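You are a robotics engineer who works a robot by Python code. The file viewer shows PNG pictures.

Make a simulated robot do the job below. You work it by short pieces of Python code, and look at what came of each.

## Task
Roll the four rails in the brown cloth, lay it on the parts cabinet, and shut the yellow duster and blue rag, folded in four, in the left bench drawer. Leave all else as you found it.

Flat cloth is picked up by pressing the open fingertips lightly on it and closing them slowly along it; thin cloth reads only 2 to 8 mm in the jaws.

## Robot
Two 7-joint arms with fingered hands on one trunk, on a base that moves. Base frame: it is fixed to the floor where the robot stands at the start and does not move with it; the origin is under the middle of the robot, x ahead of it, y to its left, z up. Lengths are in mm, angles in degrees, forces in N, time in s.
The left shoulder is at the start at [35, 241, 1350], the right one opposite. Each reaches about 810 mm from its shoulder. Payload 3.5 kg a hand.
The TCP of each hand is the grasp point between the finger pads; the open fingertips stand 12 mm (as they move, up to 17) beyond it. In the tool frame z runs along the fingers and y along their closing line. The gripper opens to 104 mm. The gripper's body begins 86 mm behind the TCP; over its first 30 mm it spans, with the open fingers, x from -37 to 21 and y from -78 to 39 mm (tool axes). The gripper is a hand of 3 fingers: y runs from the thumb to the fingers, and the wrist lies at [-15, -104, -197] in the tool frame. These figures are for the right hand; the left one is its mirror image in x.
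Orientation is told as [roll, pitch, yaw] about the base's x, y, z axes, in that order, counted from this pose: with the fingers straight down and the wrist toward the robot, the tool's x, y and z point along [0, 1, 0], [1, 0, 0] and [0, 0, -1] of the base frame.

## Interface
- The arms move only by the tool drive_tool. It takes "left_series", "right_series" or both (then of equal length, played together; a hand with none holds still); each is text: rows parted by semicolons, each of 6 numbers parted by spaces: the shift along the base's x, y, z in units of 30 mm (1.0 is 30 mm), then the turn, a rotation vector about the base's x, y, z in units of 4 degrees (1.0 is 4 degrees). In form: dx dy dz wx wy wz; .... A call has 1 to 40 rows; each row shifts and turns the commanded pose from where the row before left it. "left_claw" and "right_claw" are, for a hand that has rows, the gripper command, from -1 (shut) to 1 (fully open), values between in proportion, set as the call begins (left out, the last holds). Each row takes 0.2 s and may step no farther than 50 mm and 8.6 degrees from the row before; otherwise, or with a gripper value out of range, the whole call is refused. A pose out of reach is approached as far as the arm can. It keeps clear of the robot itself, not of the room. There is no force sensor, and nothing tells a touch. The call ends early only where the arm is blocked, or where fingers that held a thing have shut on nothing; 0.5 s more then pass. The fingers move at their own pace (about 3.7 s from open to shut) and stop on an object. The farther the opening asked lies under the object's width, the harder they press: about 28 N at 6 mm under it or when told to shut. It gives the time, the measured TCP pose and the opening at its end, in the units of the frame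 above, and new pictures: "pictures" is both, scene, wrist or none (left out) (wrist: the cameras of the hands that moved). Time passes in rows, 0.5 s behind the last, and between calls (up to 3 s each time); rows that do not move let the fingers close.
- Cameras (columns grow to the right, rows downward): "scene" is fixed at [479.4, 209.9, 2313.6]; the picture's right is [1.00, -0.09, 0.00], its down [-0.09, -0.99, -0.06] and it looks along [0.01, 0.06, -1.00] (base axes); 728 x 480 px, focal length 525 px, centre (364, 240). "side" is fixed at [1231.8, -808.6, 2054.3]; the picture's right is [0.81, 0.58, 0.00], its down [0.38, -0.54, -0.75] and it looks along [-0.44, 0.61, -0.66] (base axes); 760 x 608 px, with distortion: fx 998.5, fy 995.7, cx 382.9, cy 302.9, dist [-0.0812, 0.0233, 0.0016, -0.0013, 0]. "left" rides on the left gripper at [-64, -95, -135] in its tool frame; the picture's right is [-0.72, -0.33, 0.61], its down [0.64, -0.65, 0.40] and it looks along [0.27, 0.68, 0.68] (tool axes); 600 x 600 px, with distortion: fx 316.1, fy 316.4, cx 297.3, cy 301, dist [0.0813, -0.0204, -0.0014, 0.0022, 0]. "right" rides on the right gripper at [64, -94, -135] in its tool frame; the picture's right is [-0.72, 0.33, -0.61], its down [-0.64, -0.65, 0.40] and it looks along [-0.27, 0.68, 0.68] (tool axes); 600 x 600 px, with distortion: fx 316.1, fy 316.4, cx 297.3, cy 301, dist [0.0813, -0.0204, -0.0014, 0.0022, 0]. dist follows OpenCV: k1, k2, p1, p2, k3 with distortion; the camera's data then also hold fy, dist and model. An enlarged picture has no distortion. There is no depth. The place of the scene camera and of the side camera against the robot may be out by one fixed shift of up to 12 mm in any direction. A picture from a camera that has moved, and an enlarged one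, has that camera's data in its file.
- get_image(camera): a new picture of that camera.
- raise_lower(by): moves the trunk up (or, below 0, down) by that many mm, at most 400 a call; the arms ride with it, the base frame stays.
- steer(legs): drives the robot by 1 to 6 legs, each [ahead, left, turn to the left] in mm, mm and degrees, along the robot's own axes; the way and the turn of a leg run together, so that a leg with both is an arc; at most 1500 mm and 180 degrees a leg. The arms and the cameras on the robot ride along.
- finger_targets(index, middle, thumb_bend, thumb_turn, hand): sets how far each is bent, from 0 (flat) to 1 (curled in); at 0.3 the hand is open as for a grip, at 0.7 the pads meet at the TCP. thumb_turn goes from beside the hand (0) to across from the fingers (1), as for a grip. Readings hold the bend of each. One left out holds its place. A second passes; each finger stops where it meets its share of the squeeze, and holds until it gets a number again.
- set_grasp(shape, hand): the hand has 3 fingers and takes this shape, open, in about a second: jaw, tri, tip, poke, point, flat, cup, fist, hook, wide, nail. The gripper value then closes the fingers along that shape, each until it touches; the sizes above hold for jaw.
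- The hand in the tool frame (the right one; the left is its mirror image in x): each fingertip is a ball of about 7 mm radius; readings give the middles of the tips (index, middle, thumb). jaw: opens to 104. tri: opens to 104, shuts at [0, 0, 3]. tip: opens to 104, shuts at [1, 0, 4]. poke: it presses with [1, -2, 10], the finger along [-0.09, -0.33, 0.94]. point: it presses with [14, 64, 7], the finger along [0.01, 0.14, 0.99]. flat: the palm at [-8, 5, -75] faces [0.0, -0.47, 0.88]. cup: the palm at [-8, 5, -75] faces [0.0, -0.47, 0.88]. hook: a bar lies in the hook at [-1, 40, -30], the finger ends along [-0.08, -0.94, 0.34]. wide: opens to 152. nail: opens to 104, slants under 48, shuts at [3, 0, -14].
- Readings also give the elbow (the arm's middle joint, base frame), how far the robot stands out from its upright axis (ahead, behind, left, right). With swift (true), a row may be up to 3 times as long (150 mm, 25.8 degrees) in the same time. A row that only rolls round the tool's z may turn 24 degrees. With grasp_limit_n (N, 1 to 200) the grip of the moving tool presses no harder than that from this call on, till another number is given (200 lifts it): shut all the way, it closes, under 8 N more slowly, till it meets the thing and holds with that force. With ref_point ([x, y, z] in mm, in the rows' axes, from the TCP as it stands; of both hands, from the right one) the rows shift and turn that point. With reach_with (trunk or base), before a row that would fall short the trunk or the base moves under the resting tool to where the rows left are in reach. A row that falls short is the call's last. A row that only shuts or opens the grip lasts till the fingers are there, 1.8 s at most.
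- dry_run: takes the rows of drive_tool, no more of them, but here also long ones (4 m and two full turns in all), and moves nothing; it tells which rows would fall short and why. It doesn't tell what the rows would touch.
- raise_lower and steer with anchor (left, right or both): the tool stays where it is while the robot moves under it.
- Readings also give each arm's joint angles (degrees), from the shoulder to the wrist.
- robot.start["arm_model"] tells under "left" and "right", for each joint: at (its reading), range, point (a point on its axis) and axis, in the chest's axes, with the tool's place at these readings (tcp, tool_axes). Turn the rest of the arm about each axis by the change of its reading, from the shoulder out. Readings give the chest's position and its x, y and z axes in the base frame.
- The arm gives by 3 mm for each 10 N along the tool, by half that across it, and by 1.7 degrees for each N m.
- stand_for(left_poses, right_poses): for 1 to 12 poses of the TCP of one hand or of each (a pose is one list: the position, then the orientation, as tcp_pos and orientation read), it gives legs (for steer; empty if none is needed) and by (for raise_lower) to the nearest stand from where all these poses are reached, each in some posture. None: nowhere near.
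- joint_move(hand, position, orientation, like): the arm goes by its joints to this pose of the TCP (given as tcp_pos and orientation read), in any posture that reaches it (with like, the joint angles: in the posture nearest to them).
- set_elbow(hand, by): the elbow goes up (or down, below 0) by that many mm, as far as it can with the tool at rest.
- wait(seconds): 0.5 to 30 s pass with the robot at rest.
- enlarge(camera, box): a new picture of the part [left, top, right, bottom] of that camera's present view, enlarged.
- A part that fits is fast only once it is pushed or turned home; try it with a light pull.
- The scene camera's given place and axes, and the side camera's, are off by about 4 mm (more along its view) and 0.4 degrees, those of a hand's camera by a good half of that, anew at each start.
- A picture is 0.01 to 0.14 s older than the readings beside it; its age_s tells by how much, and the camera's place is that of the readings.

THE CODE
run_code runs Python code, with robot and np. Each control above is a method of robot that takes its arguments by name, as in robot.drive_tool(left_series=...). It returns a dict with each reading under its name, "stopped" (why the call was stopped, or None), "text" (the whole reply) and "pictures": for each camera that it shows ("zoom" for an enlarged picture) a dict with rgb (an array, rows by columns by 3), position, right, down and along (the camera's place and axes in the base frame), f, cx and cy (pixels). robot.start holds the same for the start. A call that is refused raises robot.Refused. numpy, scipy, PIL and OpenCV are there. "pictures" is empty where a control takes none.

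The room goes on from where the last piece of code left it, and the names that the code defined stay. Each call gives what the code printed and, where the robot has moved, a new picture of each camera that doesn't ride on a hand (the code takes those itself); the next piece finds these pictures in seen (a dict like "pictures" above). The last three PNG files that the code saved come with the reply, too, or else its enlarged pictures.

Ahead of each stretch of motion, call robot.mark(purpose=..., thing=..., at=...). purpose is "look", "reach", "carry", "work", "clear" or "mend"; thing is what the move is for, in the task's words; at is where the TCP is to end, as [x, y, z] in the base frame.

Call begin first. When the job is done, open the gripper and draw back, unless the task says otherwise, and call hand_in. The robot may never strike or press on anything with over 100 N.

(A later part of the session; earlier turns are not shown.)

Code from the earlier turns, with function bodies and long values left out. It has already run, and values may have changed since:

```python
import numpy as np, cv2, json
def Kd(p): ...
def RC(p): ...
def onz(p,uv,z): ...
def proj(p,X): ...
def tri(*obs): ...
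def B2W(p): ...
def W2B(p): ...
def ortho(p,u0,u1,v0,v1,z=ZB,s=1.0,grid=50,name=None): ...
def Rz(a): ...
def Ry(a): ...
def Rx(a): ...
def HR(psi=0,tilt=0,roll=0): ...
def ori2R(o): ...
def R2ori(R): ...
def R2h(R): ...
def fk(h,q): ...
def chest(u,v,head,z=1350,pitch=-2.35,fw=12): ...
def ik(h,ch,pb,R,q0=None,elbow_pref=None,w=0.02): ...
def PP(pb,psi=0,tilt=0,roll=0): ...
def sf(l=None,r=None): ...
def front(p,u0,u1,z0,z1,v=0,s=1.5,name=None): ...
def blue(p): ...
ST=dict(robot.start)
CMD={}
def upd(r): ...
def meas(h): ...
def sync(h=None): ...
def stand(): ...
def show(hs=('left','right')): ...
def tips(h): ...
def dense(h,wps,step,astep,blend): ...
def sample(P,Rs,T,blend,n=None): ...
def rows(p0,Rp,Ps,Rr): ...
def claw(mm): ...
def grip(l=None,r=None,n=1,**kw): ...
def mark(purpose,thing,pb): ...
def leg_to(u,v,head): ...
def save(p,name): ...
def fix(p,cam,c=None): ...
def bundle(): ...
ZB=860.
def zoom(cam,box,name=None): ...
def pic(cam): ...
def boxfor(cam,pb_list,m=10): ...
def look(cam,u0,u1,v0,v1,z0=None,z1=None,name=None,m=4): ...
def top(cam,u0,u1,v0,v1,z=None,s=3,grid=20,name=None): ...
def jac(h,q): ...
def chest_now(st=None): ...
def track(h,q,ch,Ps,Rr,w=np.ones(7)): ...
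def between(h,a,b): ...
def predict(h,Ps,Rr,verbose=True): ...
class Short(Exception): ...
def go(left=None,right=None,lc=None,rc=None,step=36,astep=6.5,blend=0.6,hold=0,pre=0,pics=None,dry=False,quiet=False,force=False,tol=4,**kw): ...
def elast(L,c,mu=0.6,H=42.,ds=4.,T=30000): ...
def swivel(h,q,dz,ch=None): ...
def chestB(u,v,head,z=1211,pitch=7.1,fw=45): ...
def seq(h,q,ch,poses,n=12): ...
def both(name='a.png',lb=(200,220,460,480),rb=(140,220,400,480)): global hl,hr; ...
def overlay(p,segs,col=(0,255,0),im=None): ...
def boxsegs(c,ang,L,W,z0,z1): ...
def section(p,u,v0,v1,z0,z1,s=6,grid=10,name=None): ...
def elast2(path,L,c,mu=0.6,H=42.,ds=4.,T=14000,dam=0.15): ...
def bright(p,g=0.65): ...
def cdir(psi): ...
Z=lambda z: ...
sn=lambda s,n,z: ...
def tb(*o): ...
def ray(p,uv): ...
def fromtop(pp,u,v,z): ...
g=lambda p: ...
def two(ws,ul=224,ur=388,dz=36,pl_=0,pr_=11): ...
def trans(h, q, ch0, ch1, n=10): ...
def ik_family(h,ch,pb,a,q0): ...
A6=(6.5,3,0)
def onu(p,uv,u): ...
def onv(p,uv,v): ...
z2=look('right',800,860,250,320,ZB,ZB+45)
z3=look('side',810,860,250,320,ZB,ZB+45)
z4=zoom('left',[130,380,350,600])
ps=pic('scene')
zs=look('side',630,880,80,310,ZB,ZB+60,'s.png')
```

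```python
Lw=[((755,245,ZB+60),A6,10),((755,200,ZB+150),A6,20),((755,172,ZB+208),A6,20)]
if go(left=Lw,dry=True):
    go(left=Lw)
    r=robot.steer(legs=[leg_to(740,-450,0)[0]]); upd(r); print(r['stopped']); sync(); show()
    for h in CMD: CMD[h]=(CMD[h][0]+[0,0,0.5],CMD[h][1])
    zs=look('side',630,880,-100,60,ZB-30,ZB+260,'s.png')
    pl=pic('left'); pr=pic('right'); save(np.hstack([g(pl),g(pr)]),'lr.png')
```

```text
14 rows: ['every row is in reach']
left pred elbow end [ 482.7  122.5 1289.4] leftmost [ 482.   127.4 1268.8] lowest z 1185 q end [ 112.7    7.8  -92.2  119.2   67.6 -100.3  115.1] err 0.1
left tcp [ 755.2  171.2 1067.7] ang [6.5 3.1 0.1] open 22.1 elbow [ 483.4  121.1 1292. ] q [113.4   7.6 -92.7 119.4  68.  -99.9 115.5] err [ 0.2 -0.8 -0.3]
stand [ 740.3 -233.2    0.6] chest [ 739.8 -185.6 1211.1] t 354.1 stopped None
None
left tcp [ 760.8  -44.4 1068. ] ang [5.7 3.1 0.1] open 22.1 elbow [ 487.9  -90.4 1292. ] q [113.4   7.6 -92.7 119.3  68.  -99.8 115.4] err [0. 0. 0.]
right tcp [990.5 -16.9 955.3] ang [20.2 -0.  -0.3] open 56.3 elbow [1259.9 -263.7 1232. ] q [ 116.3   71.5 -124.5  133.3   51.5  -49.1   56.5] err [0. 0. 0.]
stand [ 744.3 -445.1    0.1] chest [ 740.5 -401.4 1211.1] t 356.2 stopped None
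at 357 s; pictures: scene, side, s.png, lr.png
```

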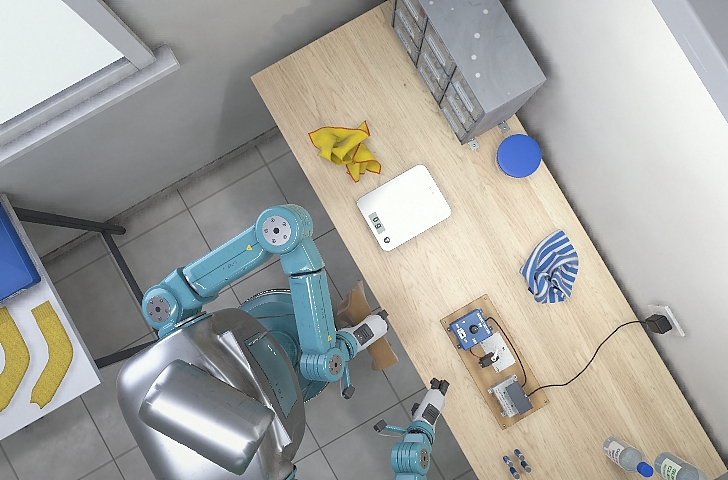

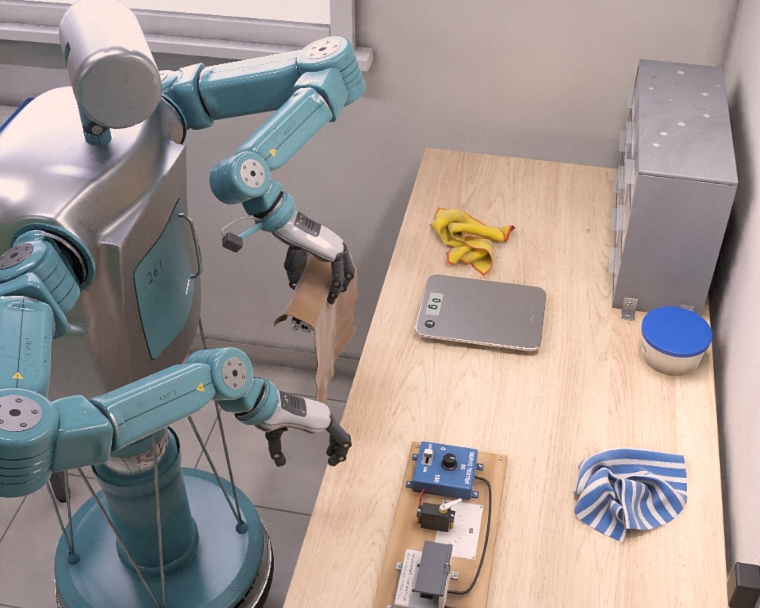

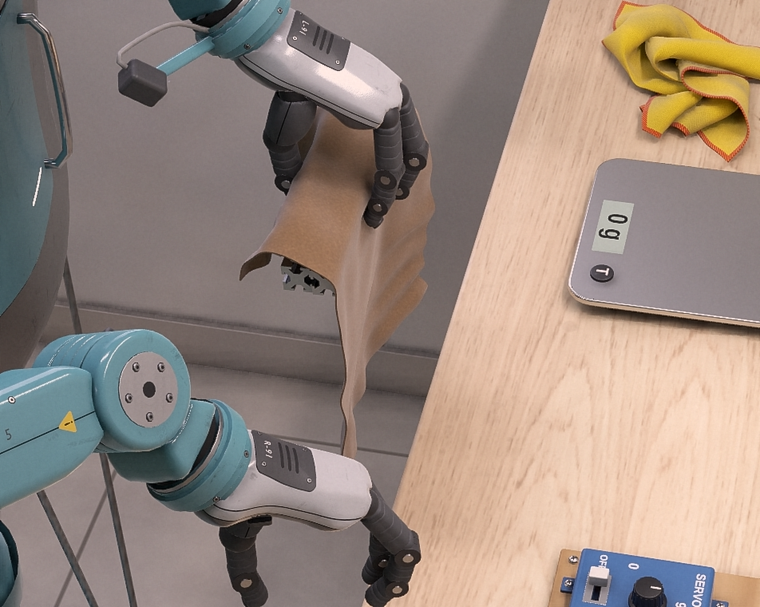

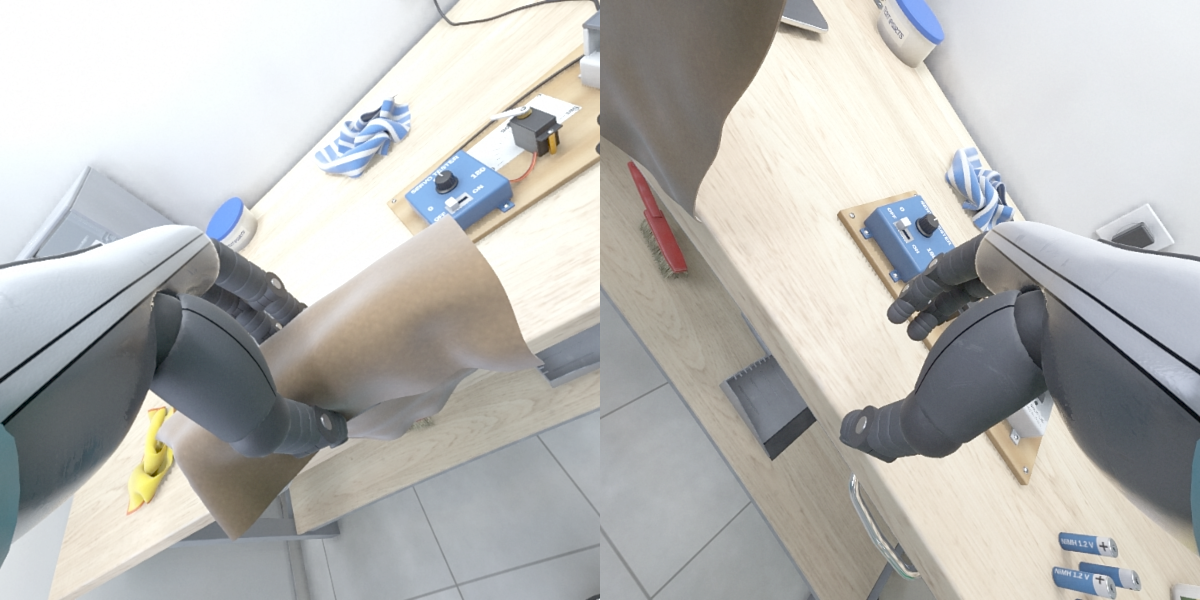

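```python
A8=(8.5,3,0)
Lw=[((756,-52,ZB+152),A8,14),((756,-12,ZB+142),A8,12),((756,62,ZB+76),A8,14),((756,102,ZB+38),A8,12),((756,114,ZB+26),A8,5)]
if go(left=Lw,dry=True):
    go(left=Lw)
    zs=look('side',630,880,-50,140,ZB-30,ZB+60,'s.png')
    pl=pic('left'); pr=pic('right'); save(np.hstack([g(pl),g(pr)]),'lr.png')
    img,pp=top('scene',600,900,-80,180,ZB,3,10,'t1.png')
```

```text
25 rows: ['every row is in reach']
left pred elbow end [ 510.3  -80.1 1181.3] leftmost [ 488.1  -80.8 1242.5] lowest z 1181 q end [  93.8    3.1 -111.5   81.2   47.5  -71.7  102.5] err 0.2
left tcp [755.6 113.8 884.4] ang [ 8.5  2.9 -0.1] open 22.1 elbow [ 507.7  -80.6 1177. ] q [  92.8    3.5 -110.4   81.3   46.5  -72.2  102. ] err [-0.4 -0.2 -1.6]
stand [ 744.3 -445.6    0.1] chest [ 740.5 -401.4 1211.5] t 366.5 stopped None
at 368 s; pictures: scene, side, s.png, lr.png, t1.png
```

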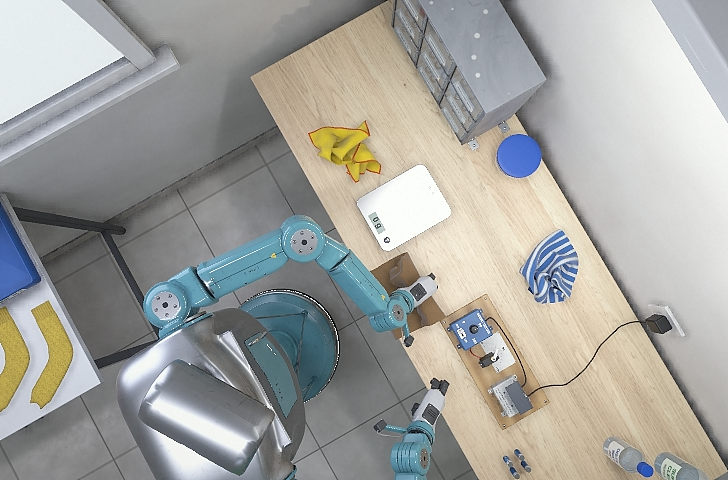

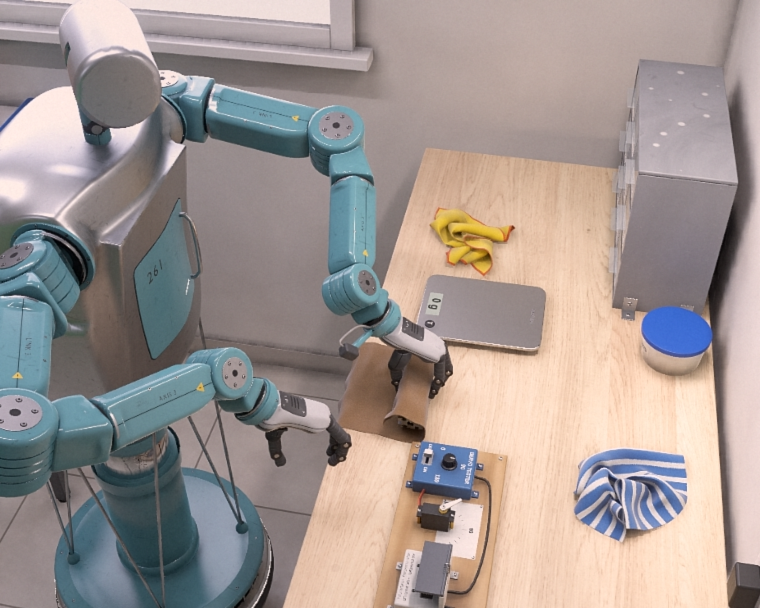

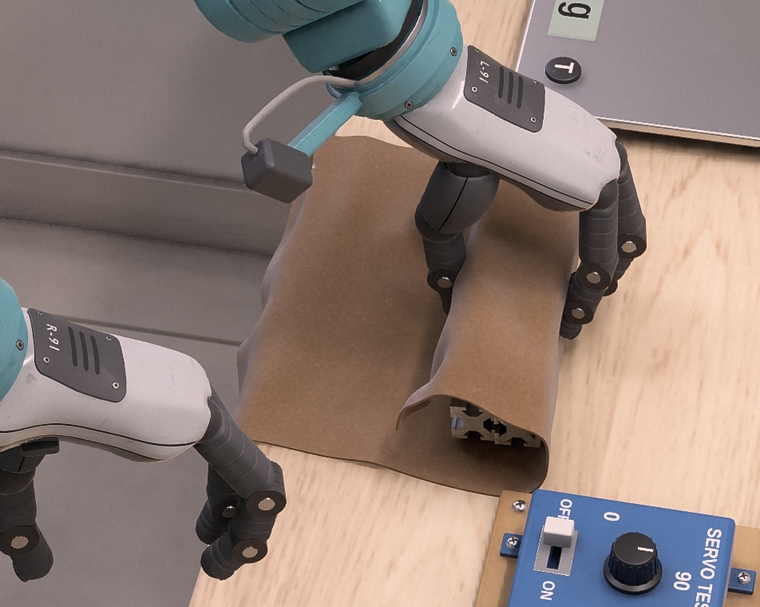

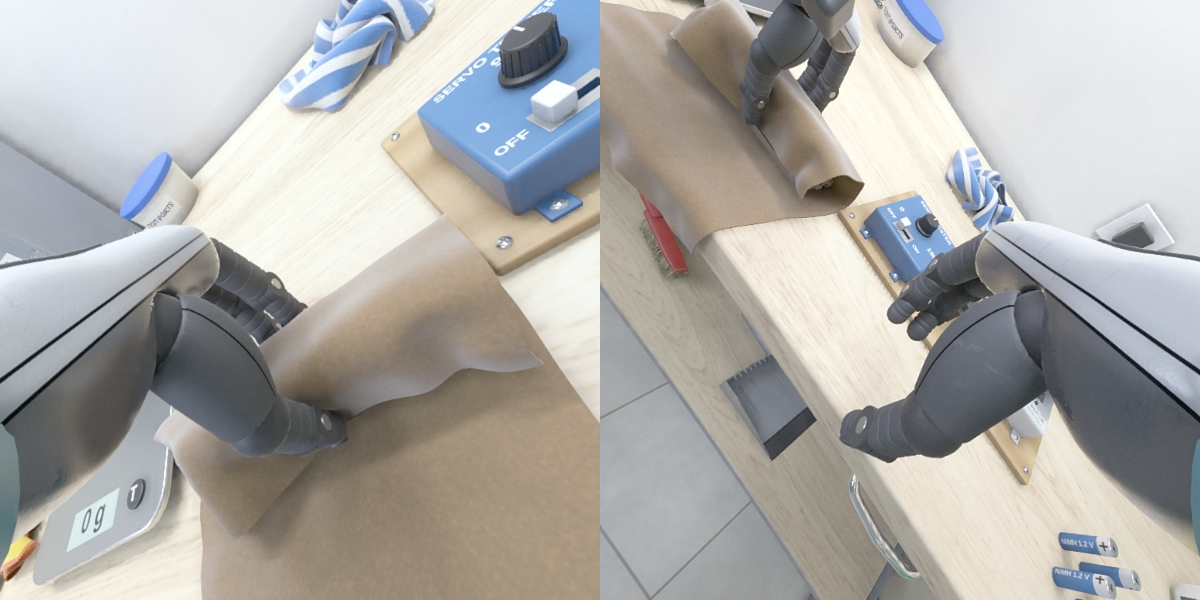

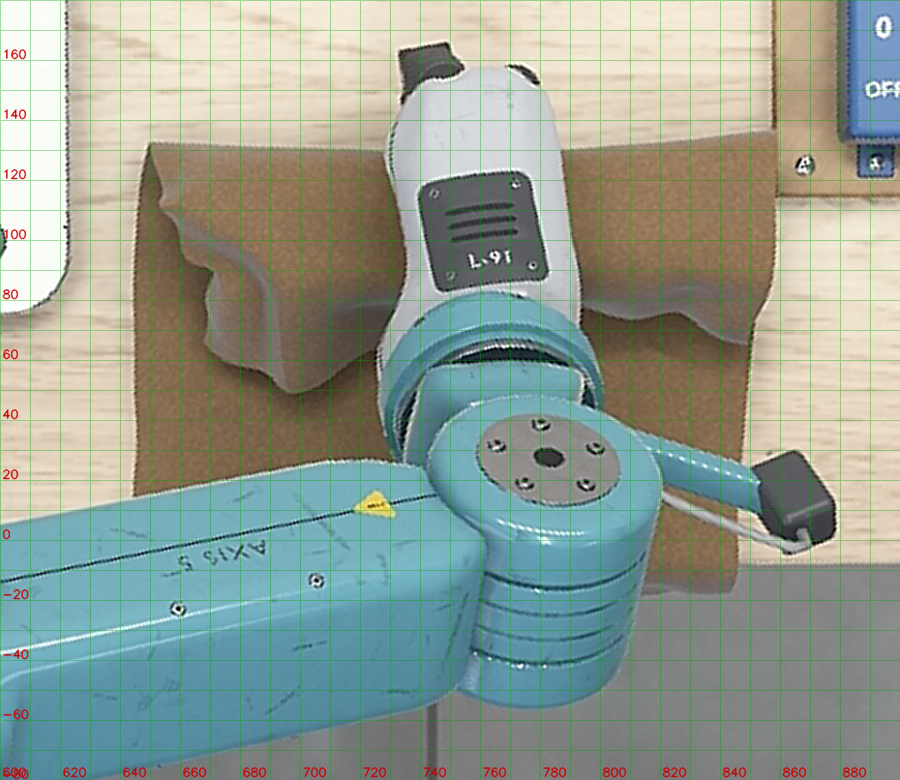

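```python
z2=zoom('right',[0,140,170,310]); save(bright(z2),'r.png')
z3=look('side',790,870,-40,10,ZB-45,ZB+10); save(bright(z3),'s.png')
section(z2,843,-50,30,ZB-60,ZB+20,s=8,grid=10,name='sec.png')
```

```text
at 372 s; pictures: r.png, s.png, sec.png
```

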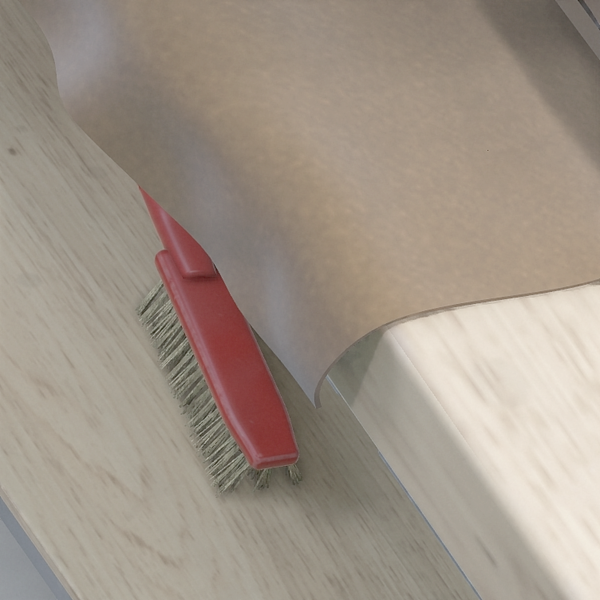

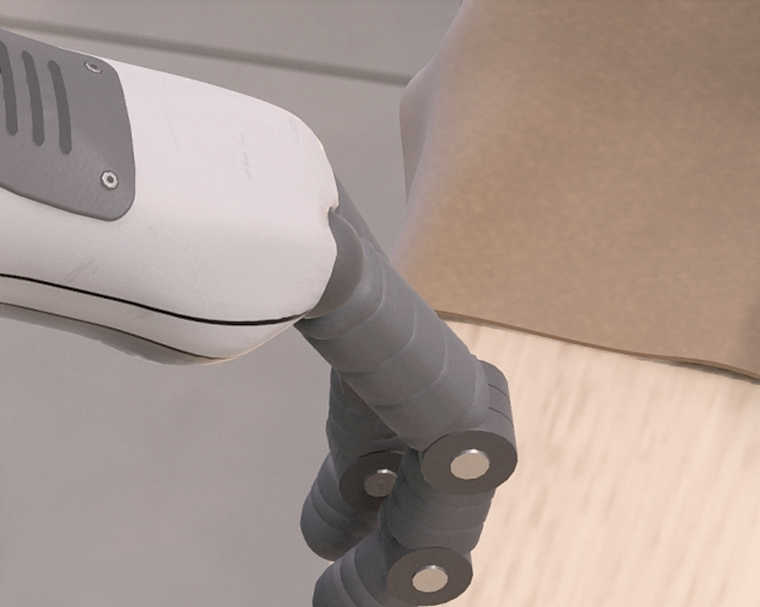

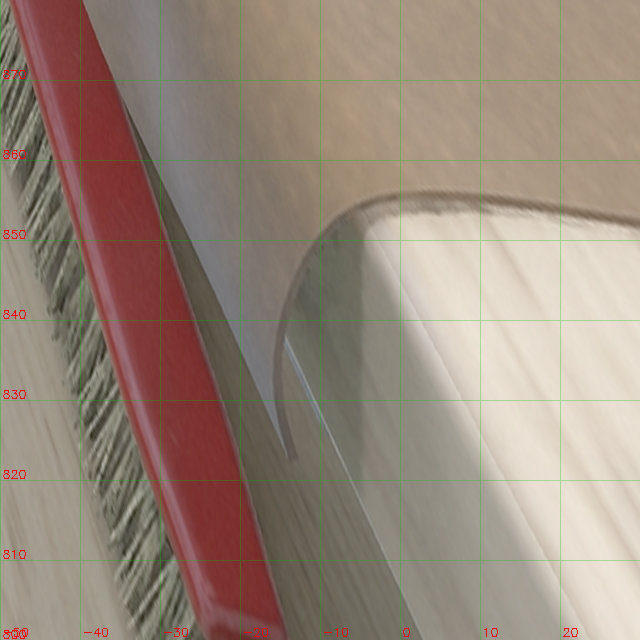

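```python
Lw=[((756,128,ZB+25.5),A8,1.0)]
Rw=[((960,-70,ZB+80),(18,25,0),30),((880,-85,ZB+25),(12,65,0),30),((830,-60,ZB-5),(8,90,0),24)]
ok=go(left=Lw,right=Rw,dry=True)
seq('left',ST['left_joint angles'],chest_now(),[('up',(750,110,ZB+90),(5,3,0)),('a',(690,-60,ZB+80),(0,30,0)),('b',(662,-80,ZB+25),(-5,65,0)),('pre',(662,-20,ZB-5),(-8,90,0)),('grip',(662,0,ZB+35),(-8,90,0)),('m',(665,60,ZB+95),(-8,35,0)),('end',(668,150,ZB+60),(-8,-25,0))])
seq('right',ST['right_joint angles'],chest_now(),[('a',(960,-70,ZB+80),(18,25,0)),('b',(880,-85,ZB+25),(12,65,0)),('pre',(828,-20,ZB-5),(8,90,0)),('grip',(828,0,ZB+35),(8,90,0)),('m',(830,60,ZB+95),(8,35,0)),('end',(834,150,ZB+60),(8,-25,0))])
```

```text
16 rows: ['right hand would fall short: row 3, 4, 5, 6, 7, 8, 9, 10 (row 3: joint 4 at its end (1 is at the shoulder); short by 5.0 mm and 2.0 degrees; another posture of the arm reaches the last pose; with reach_with the robot looks for a place from which the rows are in reach)']
left pred elbow end [ 513.3  -80.8 1175.9] leftmost [ 509.   -80.5 1177.6] lowest z 1176 q end [  92.6    2.6 -110.1   77.3   47.3  -70.4   99.4] err 0.3
right pred elbow end [1061.3 -234.9  956.4] leftmost [1061.3 -234.9  956.4] lowest z 956 q end [  39.9   20.2 -118.5   77.7  -91.4 -114.8  125.2] err 26.6
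left up q [ 100.2    7.9 -106.7   89.1   51.9  -74.7   97. ] elbow [ 485.8  -79.1 1217.4] min u 486 wrist [ 745.    -5.4 1141.5] err 0.0
left a q [ 106.6   -3.7 -135.4  137.2   26.8 -112.5  152.4] elbow [ 539.6  -82.8 1238.6] min u 459 wrist [ 675.  -249.  1058.7] err 0.1
left b q [ 113.8  -21.6 -146.5  130.6   34.5 -112.5  171.7] elbow [ 625.7 -111.8 1265.1] min u 577 wrist [ 685.2 -243.3 1025.3] err 89.2
left pre q [ 112.8  -21.6 -146.5  118.    31.9 -112.5  171.7] elbow [ 625.7 -110.9 1260.6] min u 626 wrist [ 720.  -197.1 1011.6] err 143.4
left grip q [ 117.2  -21.6 -146.5  118.6   31.7 -112.5  171.7] elbow [ 625.7 -115.6 1281.1] min u 626 wrist [ 718.5 -185.  1026.4] err 143.2
left m q [ 115.    11.1 -144.7  126.     6.1  -86.   142.8] elbow [ 458.1  -89.8 1278.9] min u 458 wrist [ 622.5 -134.6 1056.8] err 126.3
left end q [ 106.4    2.1 -131.4   51.1  118.5  -56.    33.1] elbow [ 510.2  -80.4 1239.6] min u 449 wrist [ 651.5  141.  1142.9] err 0.2
right a q [  84.9   80.8 -122.2  143.1  -22.7  -45.7   98.1] elbow [1274.7 -313.9 1178.8] min u 1262 wrist [1046.3 -212.4 1053. ] err 28.9
right b q [  48.4   43.3 -123.9  118.3  -81.7  -99.8  115. ] elbow [1170.5 -237.8 1021.5] min u 1171 wrist [ 941.1 -299.9  873.7] err 26.6
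right pre q [  41.8   19.  -115.5   72.9  -88.3 -110.6  130.1] elbow [1054.7 -224.2  960.9] min u 1055 wrist [ 870.4 -213.2  750.5] err 0.3
right grip q [  47.3   23.  -114.8   83.2  -87.6 -107.6  125.2] elbow [1074.6 -204.7  981.6] min u 1057 wrist [ 870.4 -193.3  790.5] err 0.0
right m q [ 71.7  39.  -96.8 127.3 -12.2 -81.6  93.2] elbow [1148.7 -155.1 1097.8] min u 1087 wrist [ 872.6 -134.8 1056.7] err 0.1
right end q [ 87.8  12.  -85.6  54.2  74.3 -76.9  35.1] elbow [1015.6  -84.1 1163. ] min u 1016 wrist [ 850.5  140.9 1142.9] err 0.2
at 375 s; pictures: scene, side
```

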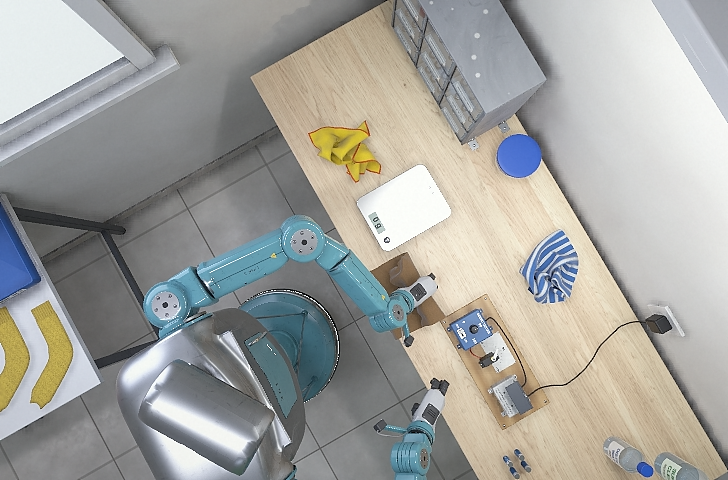

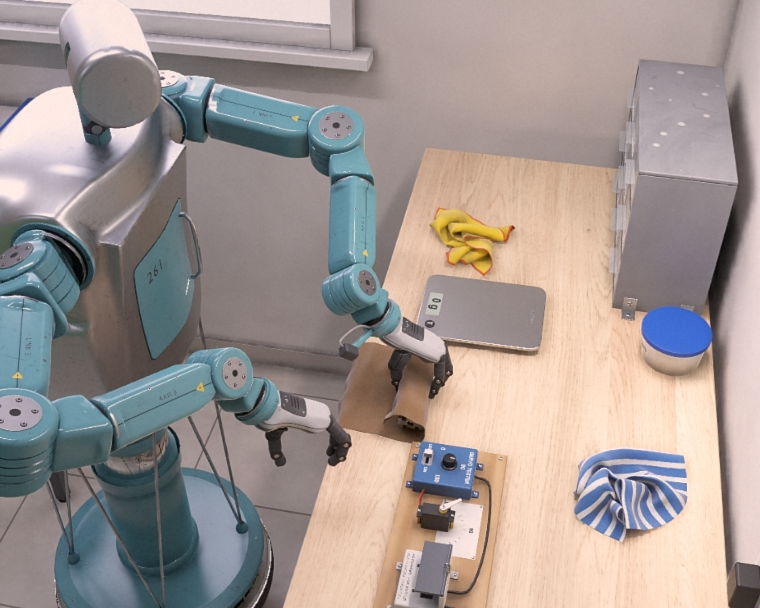

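```python
ch=chest_now()
for dz in (-200,-260):
    q0,e=swivel('right',ST['right_joint angles'],dz); print(dz,q0,e)
    seq('right',q0,ch,[('a',(900,-50,ZB+55),(15,15,0)),('b',(850,-70,ZB+15),(10,55,0)),('pre',(828,-20,ZB-5),(8,90,0)),('grip',(828,0,ZB+35),(8,90,0)),('m',(830,60,ZB+95),(8,35,0)),('end',(834,150,ZB+60),(8,-25,0))])
q1=seq('left',ST['left_joint angles'],ch,[('up',(750,120,ZB+80),(5,3,0))])
for dz in (-150,-200):
    q0,e=swivel('left',q1,dz); print(dz,q0,e)
    seq('left',q0,ch,[('a',(680,-30,ZB+70),(0,20,0)),('b',(662,-70,ZB+15),(-5,55,0)),('pre',(662,-20,ZB-5),(-8,90,0)),('grip',(662,0,ZB+35),(-8,90,0)),('m',(665,60,ZB+95),(-8,35,0)),('end',(668,150,ZB+60),(-8,-25,0))])
```

```text
-200 [ 24.8  51.2 -16.1 133.3  47.9 -85.1  24.8] [1210.9 -295.6 1031.5]
right a q [ 10.2  39.  -30.9 143.7   7.1 -76.5  37.6] elbow [1159.3 -343.6  967.1] min u 1159 wrist [ 953.6 -188.2 1076.1] err 5.0
right b q [ -24.2   18.5  -30.3  122.4 -103.3  -25.7  102.1] elbow [1062.9 -511.1  947.7] min u 1063 wrist [ 903.3 -285.6  902.5] err 6.2
right pre q [   4.8   14.1  -49.3   72.9 -140.8  -75.2  145.9] elbow [1033.4 -374.8  910.7] min u 1033 wrist [ 870.4 -213.2  750.5] err 0.0
right grip q [   4.8   16.4  -47.3   83.2 -138.4  -67.1  141.9] elbow [1045.7 -373.7  913.2] min u 1035 wrist [ 870.4 -193.3  790.5] err 0.0
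right m q [  -1.1  -18.9   -0.9  126.7 -164.    47.8  149.1] elbow [ 883.1 -393.7  922.6] min u 879 wrist [ 925.9 -136.3 1023.8] err 28.1
right end q [  46.6   -4.3   -1.2   78.9 -164.    95.6  172. ] elbow [ 957.9 -167.9  995.5] min u 867 wrist [ 946.    90.2 1103.1] err 80.5
-260 [ 20.7  34.2  -4.2 133.3  41.1 -98.   11.7] [1148.7 -294.5  972.2]
right a q [  2.   23.9 -19.3 143.7   7.  -78.6  19.6] elbow [1094.7 -379.3  928.2] min u 1095 wrist [ 953.6 -188.1 1076.1] err 5.0
right b q [-34.3  -9.  -10.4 122.4 -46.2  11.4  32.2] elbow [ 928.6 -556.6  967.4] min u 929 wrist [ 903.3 -285.5  902.6] err 6.2
right pre q [ -8.3 -21.3   8.3  73.  -29.9  71.7   8.3] elbow [ 875.3 -428.9  929. ] min u 870 wrist [ 870.4 -213.3  750.6] err 0.0
right grip q [ -9.6 -22.7   6.1  83.3 -32.   63.1  11.5] elbow [ 867.3 -434.1  933.2] min u 867 wrist [ 870.4 -193.3  790.6] err 0.0
right m q [ 10.1   4.7 -27.  127.3 -18.6 -59.8  21.1] elbow [ 992.8 -339.9  909.2] min u 865 wrist [ 872.6 -134.7 1056.8] err 0.2
right end q [ 63.9  -8.7 -13.9  54.2   5.4 -99.2   9. ] elbow [ 928.3 -117.7 1069.7] min u 928 wrist [ 850.5  140.9 1142.9] err 0.3
left up q [  99.     7.1 -107.3   85.9   51.3  -72.8   95.8] elbow [ 489.8  -78.9 1210.7] min u 490 wrist [ 745.     4.6 1131.5] err 0.0
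-150 [ 65.2   4.1 -63.   85.9  16.5 -93.6  65.6] [ 503.5 -117.7 1060.3]
left a q [  50.5   25.6  -79.4  134.    -9.1 -106.3   77.7] elbow [ 395.1 -182.2 1006.5] min u 395 wrist [ 664.9 -195.5 1079.7] err 0.0
left b q [  39.9   32.2 -108.   119.   -68.2  -97.5   99.9] elbow [ 362.  -243.   977.6] min u 362 wrist [ 627.7 -289.3  902.7] err 0.0
left pre q [  38.5   18.9 -109.7   72.1  -92.6 -107.   129.6] elbow [ 427.9 -236.2  953.2] min u 364 wrist [ 619.7 -213.3  750.7] err 0.0
left grip q [  43.5   22.9 -108.8   82.5  -91.6 -103.5  124.5] elbow [ 407.5 -217.8  971.6] min u 408 wrist [ 619.7 -193.3  790.7] err 0.0
left m q [ 64.9  36.4 -89.5 126.1 -13.6 -82.   87.2] elbow [ 344.2 -161.5 1071.1] min u 343 wrist [ 622.4 -134.6 1056.8] err 0.1
left end q [ 84.2   7.8 -76.8  51.1  66.2 -80.7  34.2] elbow [ 486.7  -85.2 1148.1] min u 347 wrist [ 651.5  141.  1142.9] err 0.2
-200 [ 51.3  -6.4 -43.   85.9  -4.  -95.6  46.9] [ 552.6 -158.9 1010.6]
left a q [ 26.8  16.8 -58.2 134.  -23.4 -99.1  52.8] elbow [ 435.8 -267.4  935.9] min u 436 wrist [ 664.9 -195.5 1079.7] err 0.0
left b q [ 12.6  33.3 -77.4 119.  -80.6 -73.8  93.3] elbow [ 357.5 -349.7  943.6] min u 358 wrist [ 627.7 -289.3  902.7] err 0.0
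left pre q [  22.3   20.4  -81.5   72.1 -113.8  -90.8  133.4] elbow [ 421.4 -300.7  927.8] min u 359 wrist [ 619.7 -213.3  750.7] err 0.0
left grip q [  24.6   24.2  -79.8   82.5 -111.5  -85.3  128.2] elbow [ 401.9 -290.2  937.4] min u 402 wrist [ 619.7 -193.3  790.7] err 0.0
left m q [ 38.5  30.4 -61.  126.1 -19.4 -75.   63.4] elbow [ 368.7 -227.5  983.7] min u 358 wrist [ 622.4 -134.6 1056.8] err 0.1
left end q [ 73.7   2.5 -49.8  51.1  41.1 -91.   26.7] elbow [ 508.6  -96.9 1106.1] min u 374 wrist [ 651.5  141.  1142.8] err 0.3
at 375 s; pictures: none, as the robot has not moved
```

```python
for dz in (-120,-150):
    q0,e=swivel('right',ST['right_joint angles'],dz); print(dz,q0,e)
    seq('right',q0,ch,[('a',(885,-25,ZB+62),(15,10,0)),('b',(842,-62,ZB+20),(10,42,0)),('pre',(830,-60,ZB-5),(8,90,0)),('pre2',(828,-20,ZB-5),(8,90,0)),('m',(830,60,ZB+95),(8,35,0)),('end',(834,150,ZB+60),(8,-25,0))])
mark('reach','brown cloth',(830,-60,ZB-5))
upd(robot.set_elbow(hand='right',by=-135)); show(['right'])
Rw=[((885,-25,ZB+62),(15,10,0),30),((842,-62,ZB+20),(10,42,0),30),((830,-58,ZB-5),(8,90,0),24)]
if go(left=Lw,right=Rw,dry=True):
    go(left=Lw,right=Rw,rc=claw(44))
    pl=pic('left'); pr=pic('right'); save(np.hstack([g(pl),g(pr)]),'lr.png')
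    zs=look('side',630,880,-50,140,ZB-30,ZB+60,'s.png')
```

```text
-120 [ 41.8  67.4 -40.6 133.3  51.9 -70.1  37.7] [1252.3 -287.7 1112.2]
right a q [ 36.6  46.6 -51.9 139.   16.6 -81.5  54. ] elbow [1184.6 -255.7 1023.3] min u 1185 wrist [ 935.  -153.6 1098.1] err 0.0
right b q [  9.   40.4 -65.3 131.6 -57.8 -63.5  79.4] elbow [1156.4 -361.   962.9] min u 1156 wrist [ 893.2 -265.8  956.7] err 0.0
right pre q [  12.8   22.9  -73.8   77.6 -122.7  -88.6  133.4] elbow [1073.1 -344.8  922.8] min u 1073 wrist [ 872.4 -253.2  750.5] err 0.0
right pre2 q [  17.    20.7  -72.4   72.9 -120.6  -86.2  136.4] elbow [1061.8 -322.6  923.1] min u 1062 wrist [ 870.4 -213.2  750.5] err 0.0
right m q [ 31.2  29.4 -52.5 127.3 -19.2 -71.2  56.5] elbow [1109.2 -253.6  966.2] min u 1078 wrist [ 872.6 -134.8 1056.8] err 0.2
right end q [ 70.8   3.9 -43.7  54.2  36.5 -93.6  23.6] elbow [ 981.8 -101.3 1093.9] min u 982 wrist [ 850.5  140.9 1142.9] err 0.2
-150 [ 33.   62.  -29.2 133.3  50.9 -75.5  33.1] [1240.8 -291.6 1081.8]
right a q [ 29.6  42.1 -43.8 139.   15.5 -83.5  47. ] elbow [1168.3 -271.4  998. ] min u 1168 wrist [ 935.  -153.5 1098.1] err 0.0
right b q [ -0.1  36.2 -55.1 131.6 -58.3 -56.   74. ] elbow [1140.2 -397.4  951.8] min u 1140 wrist [ 893.2 -265.8  956.7] err 0.0
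right pre q [   7.8   21.2  -65.5   77.6 -129.1  -84.4  136.5] elbow [1065.8 -365.7  918.6] min u 1066 wrist [ 872.4 -253.2  750.5] err 0.0
right pre2 q [  12.4   18.9  -64.2   72.9 -127.3  -82.   139.2] elbow [1054.4 -341.6  917.8] min u 1054 wrist [ 870.4 -213.2  750.5] err 0.0
right m q [ 24.3  24.  -44.6 127.3 -19.8 -68.3  47.7] elbow [1085.1 -277.8  944.1] min u 1069 wrist [ 872.6 -134.8 1056.8] err 0.2
right end q [ 68.3   1.  -35.6  54.2  28.5 -95.8  20.1] elbow [ 969.2 -105.6 1084.4] min u 969 wrist [ 850.5  140.9 1142.9] err 0.2
right tcp [990.7 -17.  954.9] ang [20.1 -0.  -0.2] open 56.3 elbow [1249.7 -288.7 1103. ] q [ 38.9  66.1 -36.8 133.3  51.8 -71.6  36.3] err [ 0.2 -0.1 -0.9]
stand [ 744.3 -445.6    0.1] chest [ 740.5 -401.3 1210.9] t 378.0 stopped None
18 rows: ['every row is in reach']
left pred elbow end [ 514.6  -80.2 1179.6] leftmost [ 510.3  -79.9 1181.5] lowest z 1180 q end [  93.6    2.3 -111.3   77.4   48.3  -69.8  100.1] err 0.2
right pred elbow end [1071.  -350.6  920.8] leftmost [1071.  -350.6  920.8] lowest z 921 q end [  11.3   22.4  -71.    77.6 -124.6  -87.   134.3] err 0.2
left tcp [755.8 128.  885.1] ang [ 8.4  2.9 -0.2] open 22.1 elbow [ 513.1  -80.9 1178. ] q [  93.3    2.5 -111.    77.5   48.   -69.7   99.9] err [-0.2 -0.  -0.4]
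right tcp [829.8 -57.4 853.7] ang [ 116.8   89.9 -108.7] open 42.9 elbow [1068.8 -354.2  920. ] q [  10.4   22.   -69.2   77.1 -126.1  -86.1  135.4] err [-0.2  0.6 -1.3]
stand [ 744.3 -445.6    0.1] chest [ 740.4 -401.2 1211. ] t 383.3 stopped None
at 385 s; pictures: scene, side, lr.png, s.png
```

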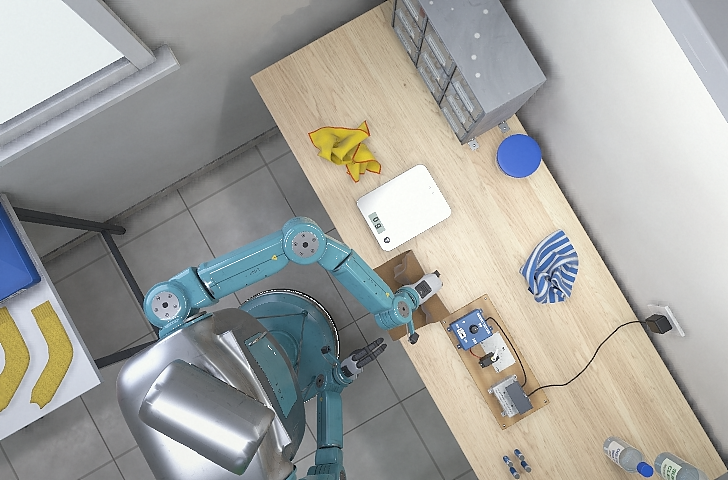

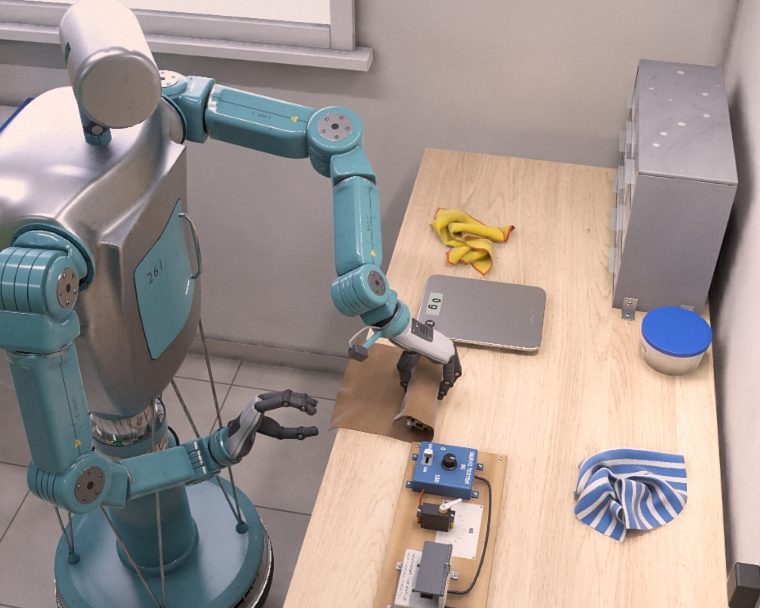

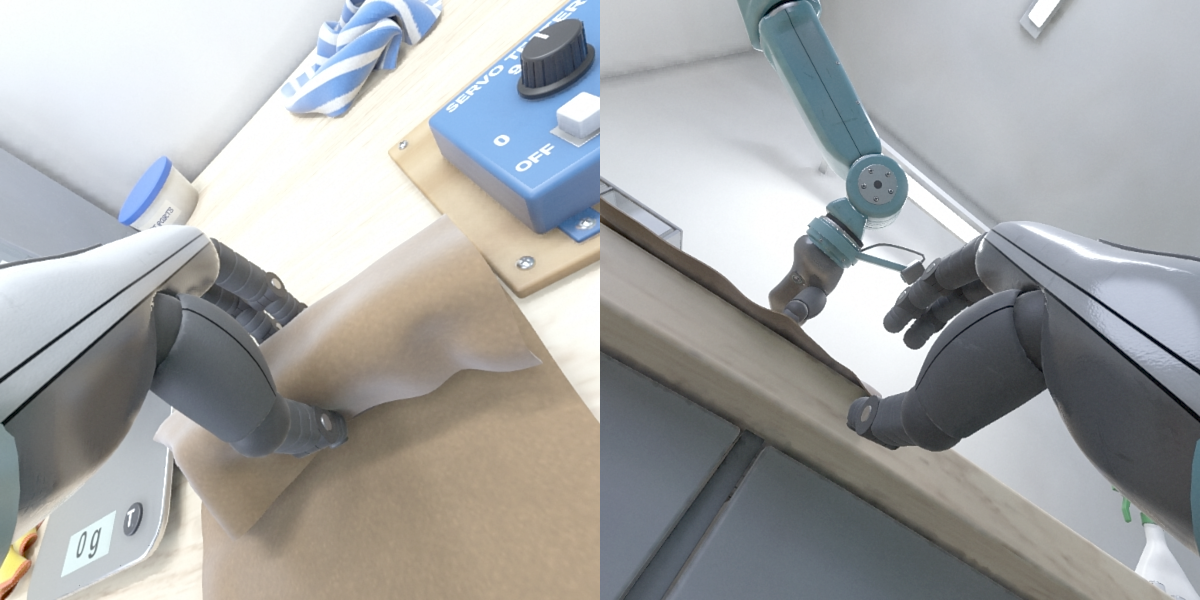

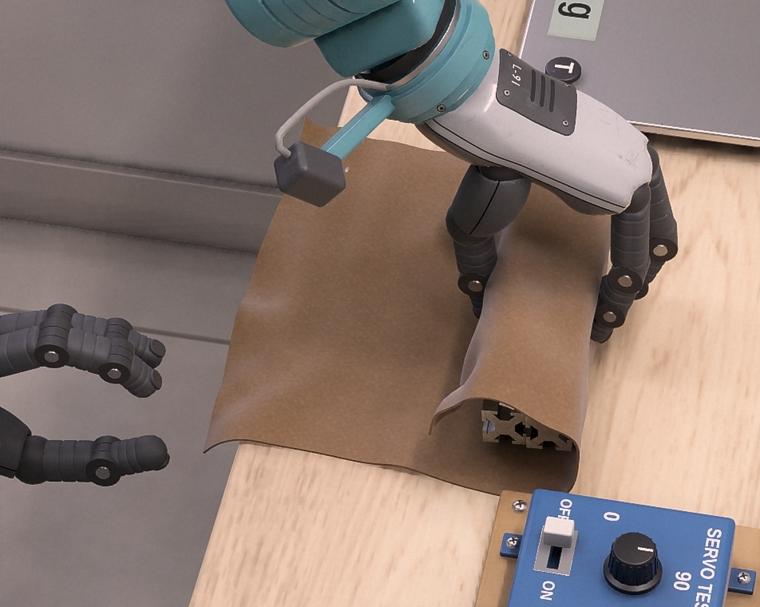

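```python
for z in (ZB,ZB-5): print(W2B(onz(zs,(204,452),z)),W2B(onz(zs,(303,120),z)))
go(left=[((756,128,ZB+22.6),A8,2)])
mark('clear','rails in the brown cloth',(750,122,ZB+80))
grip(l=56)
z3=look('side',800,860,80,150,ZB,ZB+45); save(bright(z3),'s0.png')
go(left=[((756,126,ZB+50),A8,10),((745,118,ZB+85),(5,3,0),16)])
zs=look('side',630,880,-50,160,ZB-30,ZB+60,'s.png')
img,pp=top('scene',600,900,-80,180,ZB,3,10,'t1.png')
```

```text
[855.6 -21.3 860. ] [635.1 -24.6 860. ]
[851.3 -22.5 855. ] [629.9 -25.9 855. ]
left tcp [755.8 128.3 883.3] ang [ 8.5  2.9 -0.1] open 22.1 elbow [ 514.4  -80.4 1177. ] q [  93.1    2.4 -111.1   77.1   47.9  -69.6   99.8] err [-0.2  0.3  0.7]
stand [ 744.3 -445.6    0.1] chest [ 740.5 -401.6 1211. ] t 388.9 stopped None
left tcp [755.8 128.3 882.2] ang [ 8.4  2.9 -0.2] open 56.6 elbow [ 514.   -81.3 1176. ] q [  92.9    2.4 -111.1   77.    47.8  -69.5   99.9] err [-0.2  0.3 -0.4]
stand [ 744.3 -445.6    0.1] chest [ 740.5 -401.5 1211. ] t 390.3 stopped None
left tcp [745.1 117.9 944.4] ang [ 5.1  3.  -0.1] open 56.3 elbow [ 485.2  -79.3 1217. ] q [ 100.7    8.  -108.2   87.7   52.4  -72.5   96.8] err [ 0.1 -0.1 -0.6]
stand [ 744.3 -445.6    0.1] chest [ 740.4 -401.2 1210.2] t 392.1 stopped None
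at 392 s; pictures: scene, side, s0.png, s.png, t1.png
```

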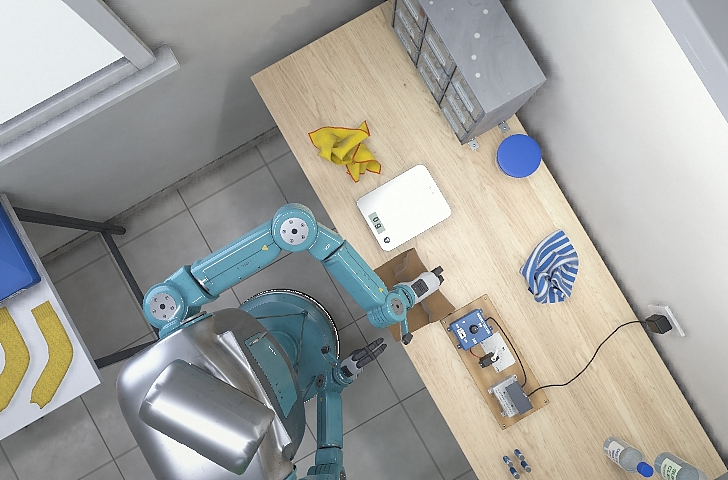

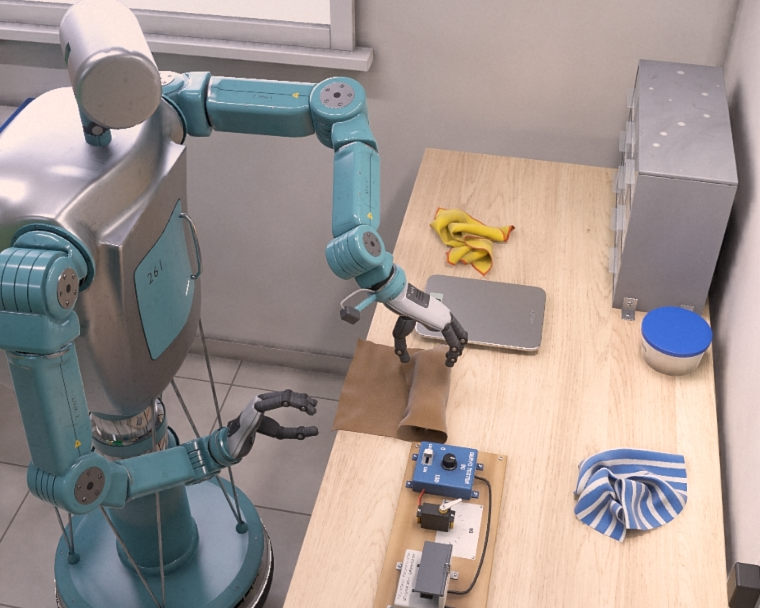

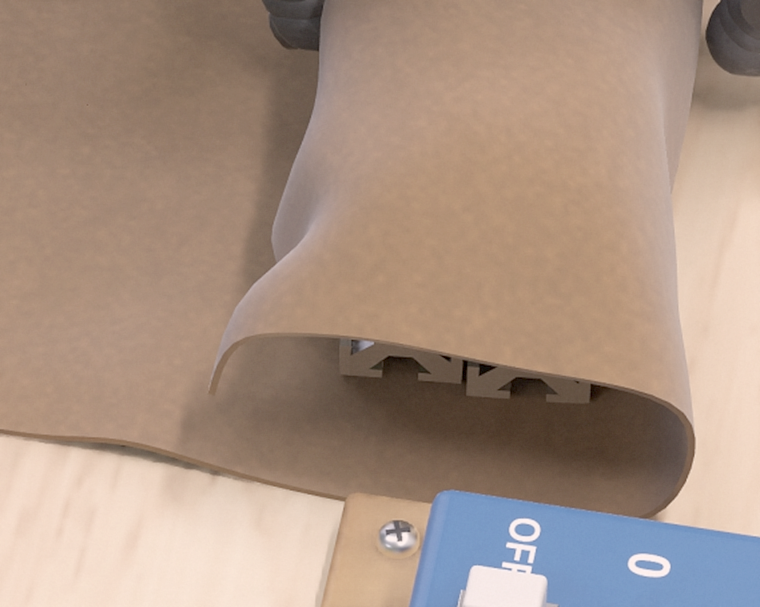

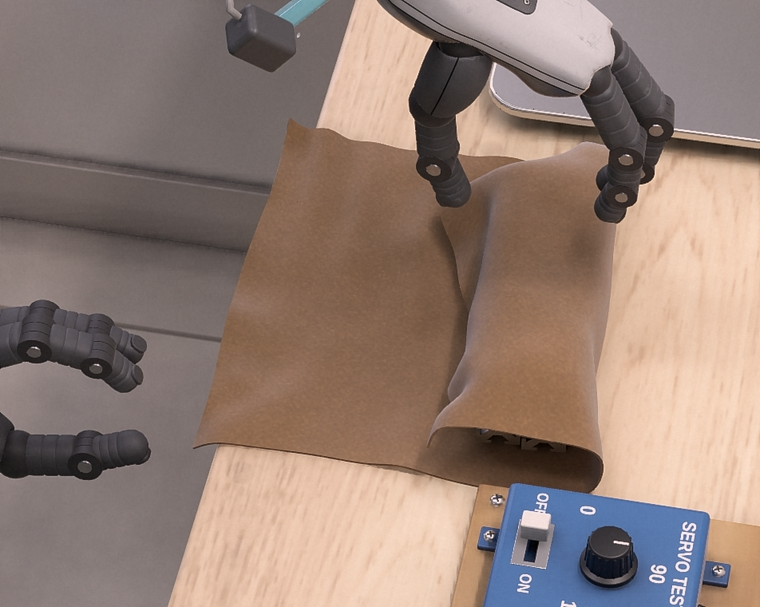

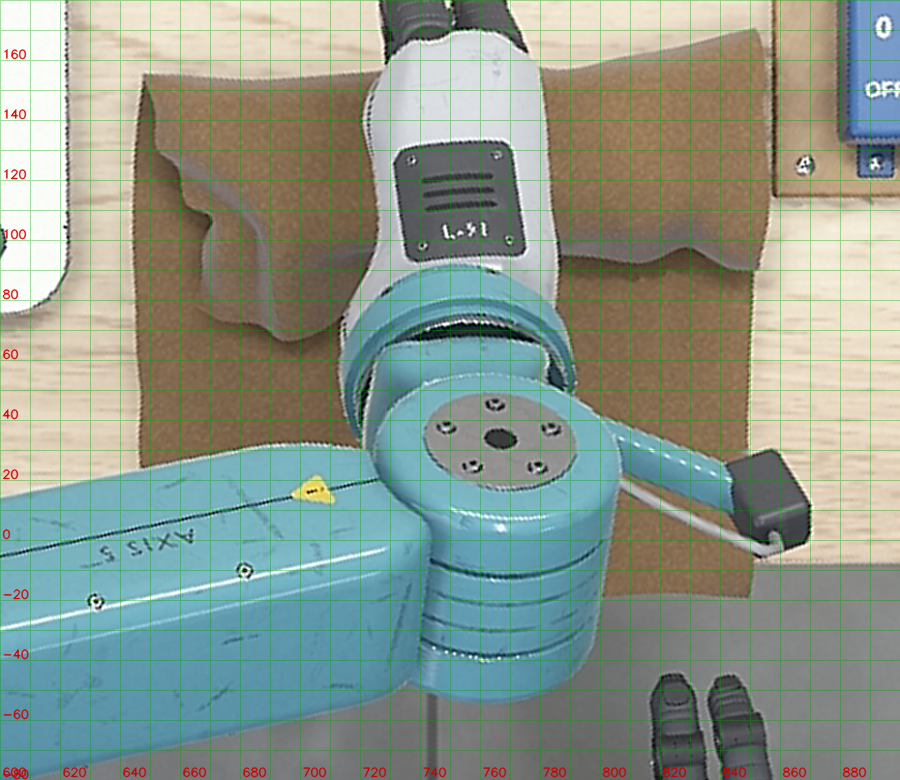

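```python
sc=W2B(np.array(pp['position']))
for uv,ue in (((212,394),853),((240,337),854),((400,345),856),((560,372),857),((690,420),854)):
    best=None
    for z in np.arange(0,70,0.5):
        P=W2B(onz(z3,uv,ZB+z)); Q=sc+(P-sc)*(ZB-sc[2])/(P[2]-sc[2])
        if best is None or abs(Q[0]-ue)<best[0]: best=(abs(Q[0]-ue),P-[0,0,ZB],Q)
    print(uv,best[1],best[2][:2])
for uv in ((341,375),(460,382),(468,395),(590,402)): print(W2B(onz(z3,uv,ZB+2.5)))
pl=pic('left'); save(bright(pl),'l.png')
```

```text
(212, 394) [850.4  90.6  18. ] [853.1  91.6]
(240, 337) [849.4  94.8  31.5] [854.1  96.8]
(400, 345) [850.4 120.8  36.5] [855.9 123.8]
(560, 372) [851.5 146.8  37. ] [857.1 150.5]
(690, 420) [849.9 167.7  28.5] [854.2 171. ]
[828.8 108.1 862.5]
[826.4 127.4 862.5]
[829.  129.2 862.5]
[826.5 148.9 862.5]
at 392 s; pictures: l.png
```

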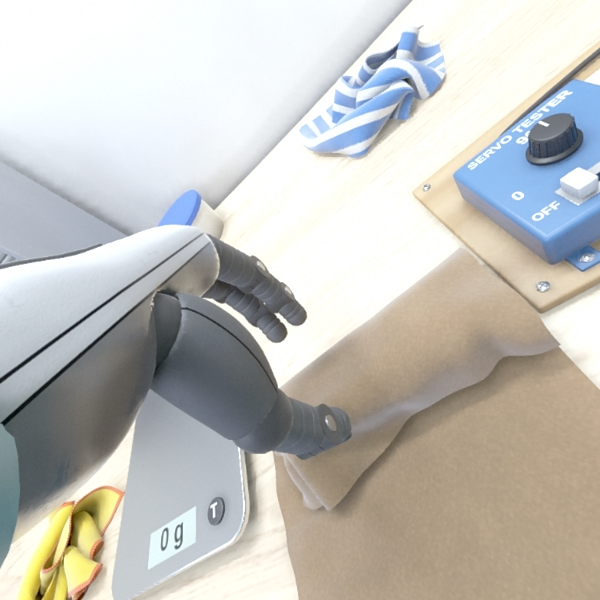

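```python
mark('reach','brown cloth',(666,-58,ZB-5))
upd(robot.set_elbow(hand='left',by=-205)); show(['left'])
Lw=[((690,-20,ZB+78),(0,15,0),32),((668,-66,ZB+22),(-5,50,0),30),((666,-58,ZB-5),(-8,90,0),24)]
if go(left=Lw,dry=True):
    go(left=Lw,lc=claw(44))
    pl=pic('left'); pr=pic('right'); save(np.hstack([g(pl),g(pr)]),'lr.png')
    zs=look('side',630,880,-50,160,ZB-30,ZB+60,'s.png')
    img,pp=top('scene',600,900,-80,180,ZB,3,10,'t1.png')
    print(tips('left')-[0,0,ZB],tips('right')-[0,0,ZB])
```

```text
left tcp [744.3 118.1 944.7] ang [ 4.8  2.8 -0.1] open 56.0 elbow [ 542.4 -154.4 1013. ] q [ 52.5  -4.3 -44.2  87.7  -1.2 -96.8  48. ] err [-0.7  0.1 -0.3]
stand [ 744.3 -445.6    0.1] chest [ 740.4 -401.3 1210.8] t 394.0 stopped None
19 rows: ["left hand would fall short: row 10, 11 (row 10: the arm would meet the robot's body; short by 10.0 mm and 5.0 degrees; another posture of the arm reaches the last pose; with reach_with the robot looks for a place from which the rows are in reach)"]
left pred elbow end [ 414.3 -312.3  926.1] leftmost [ 359.4 -333.3  944.3] lowest z 926 q end [  20.4   21.8  -85.9   76.3 -114.2  -94.6  128.9] err 0.2
at 394 s; pictures: scene, side
```

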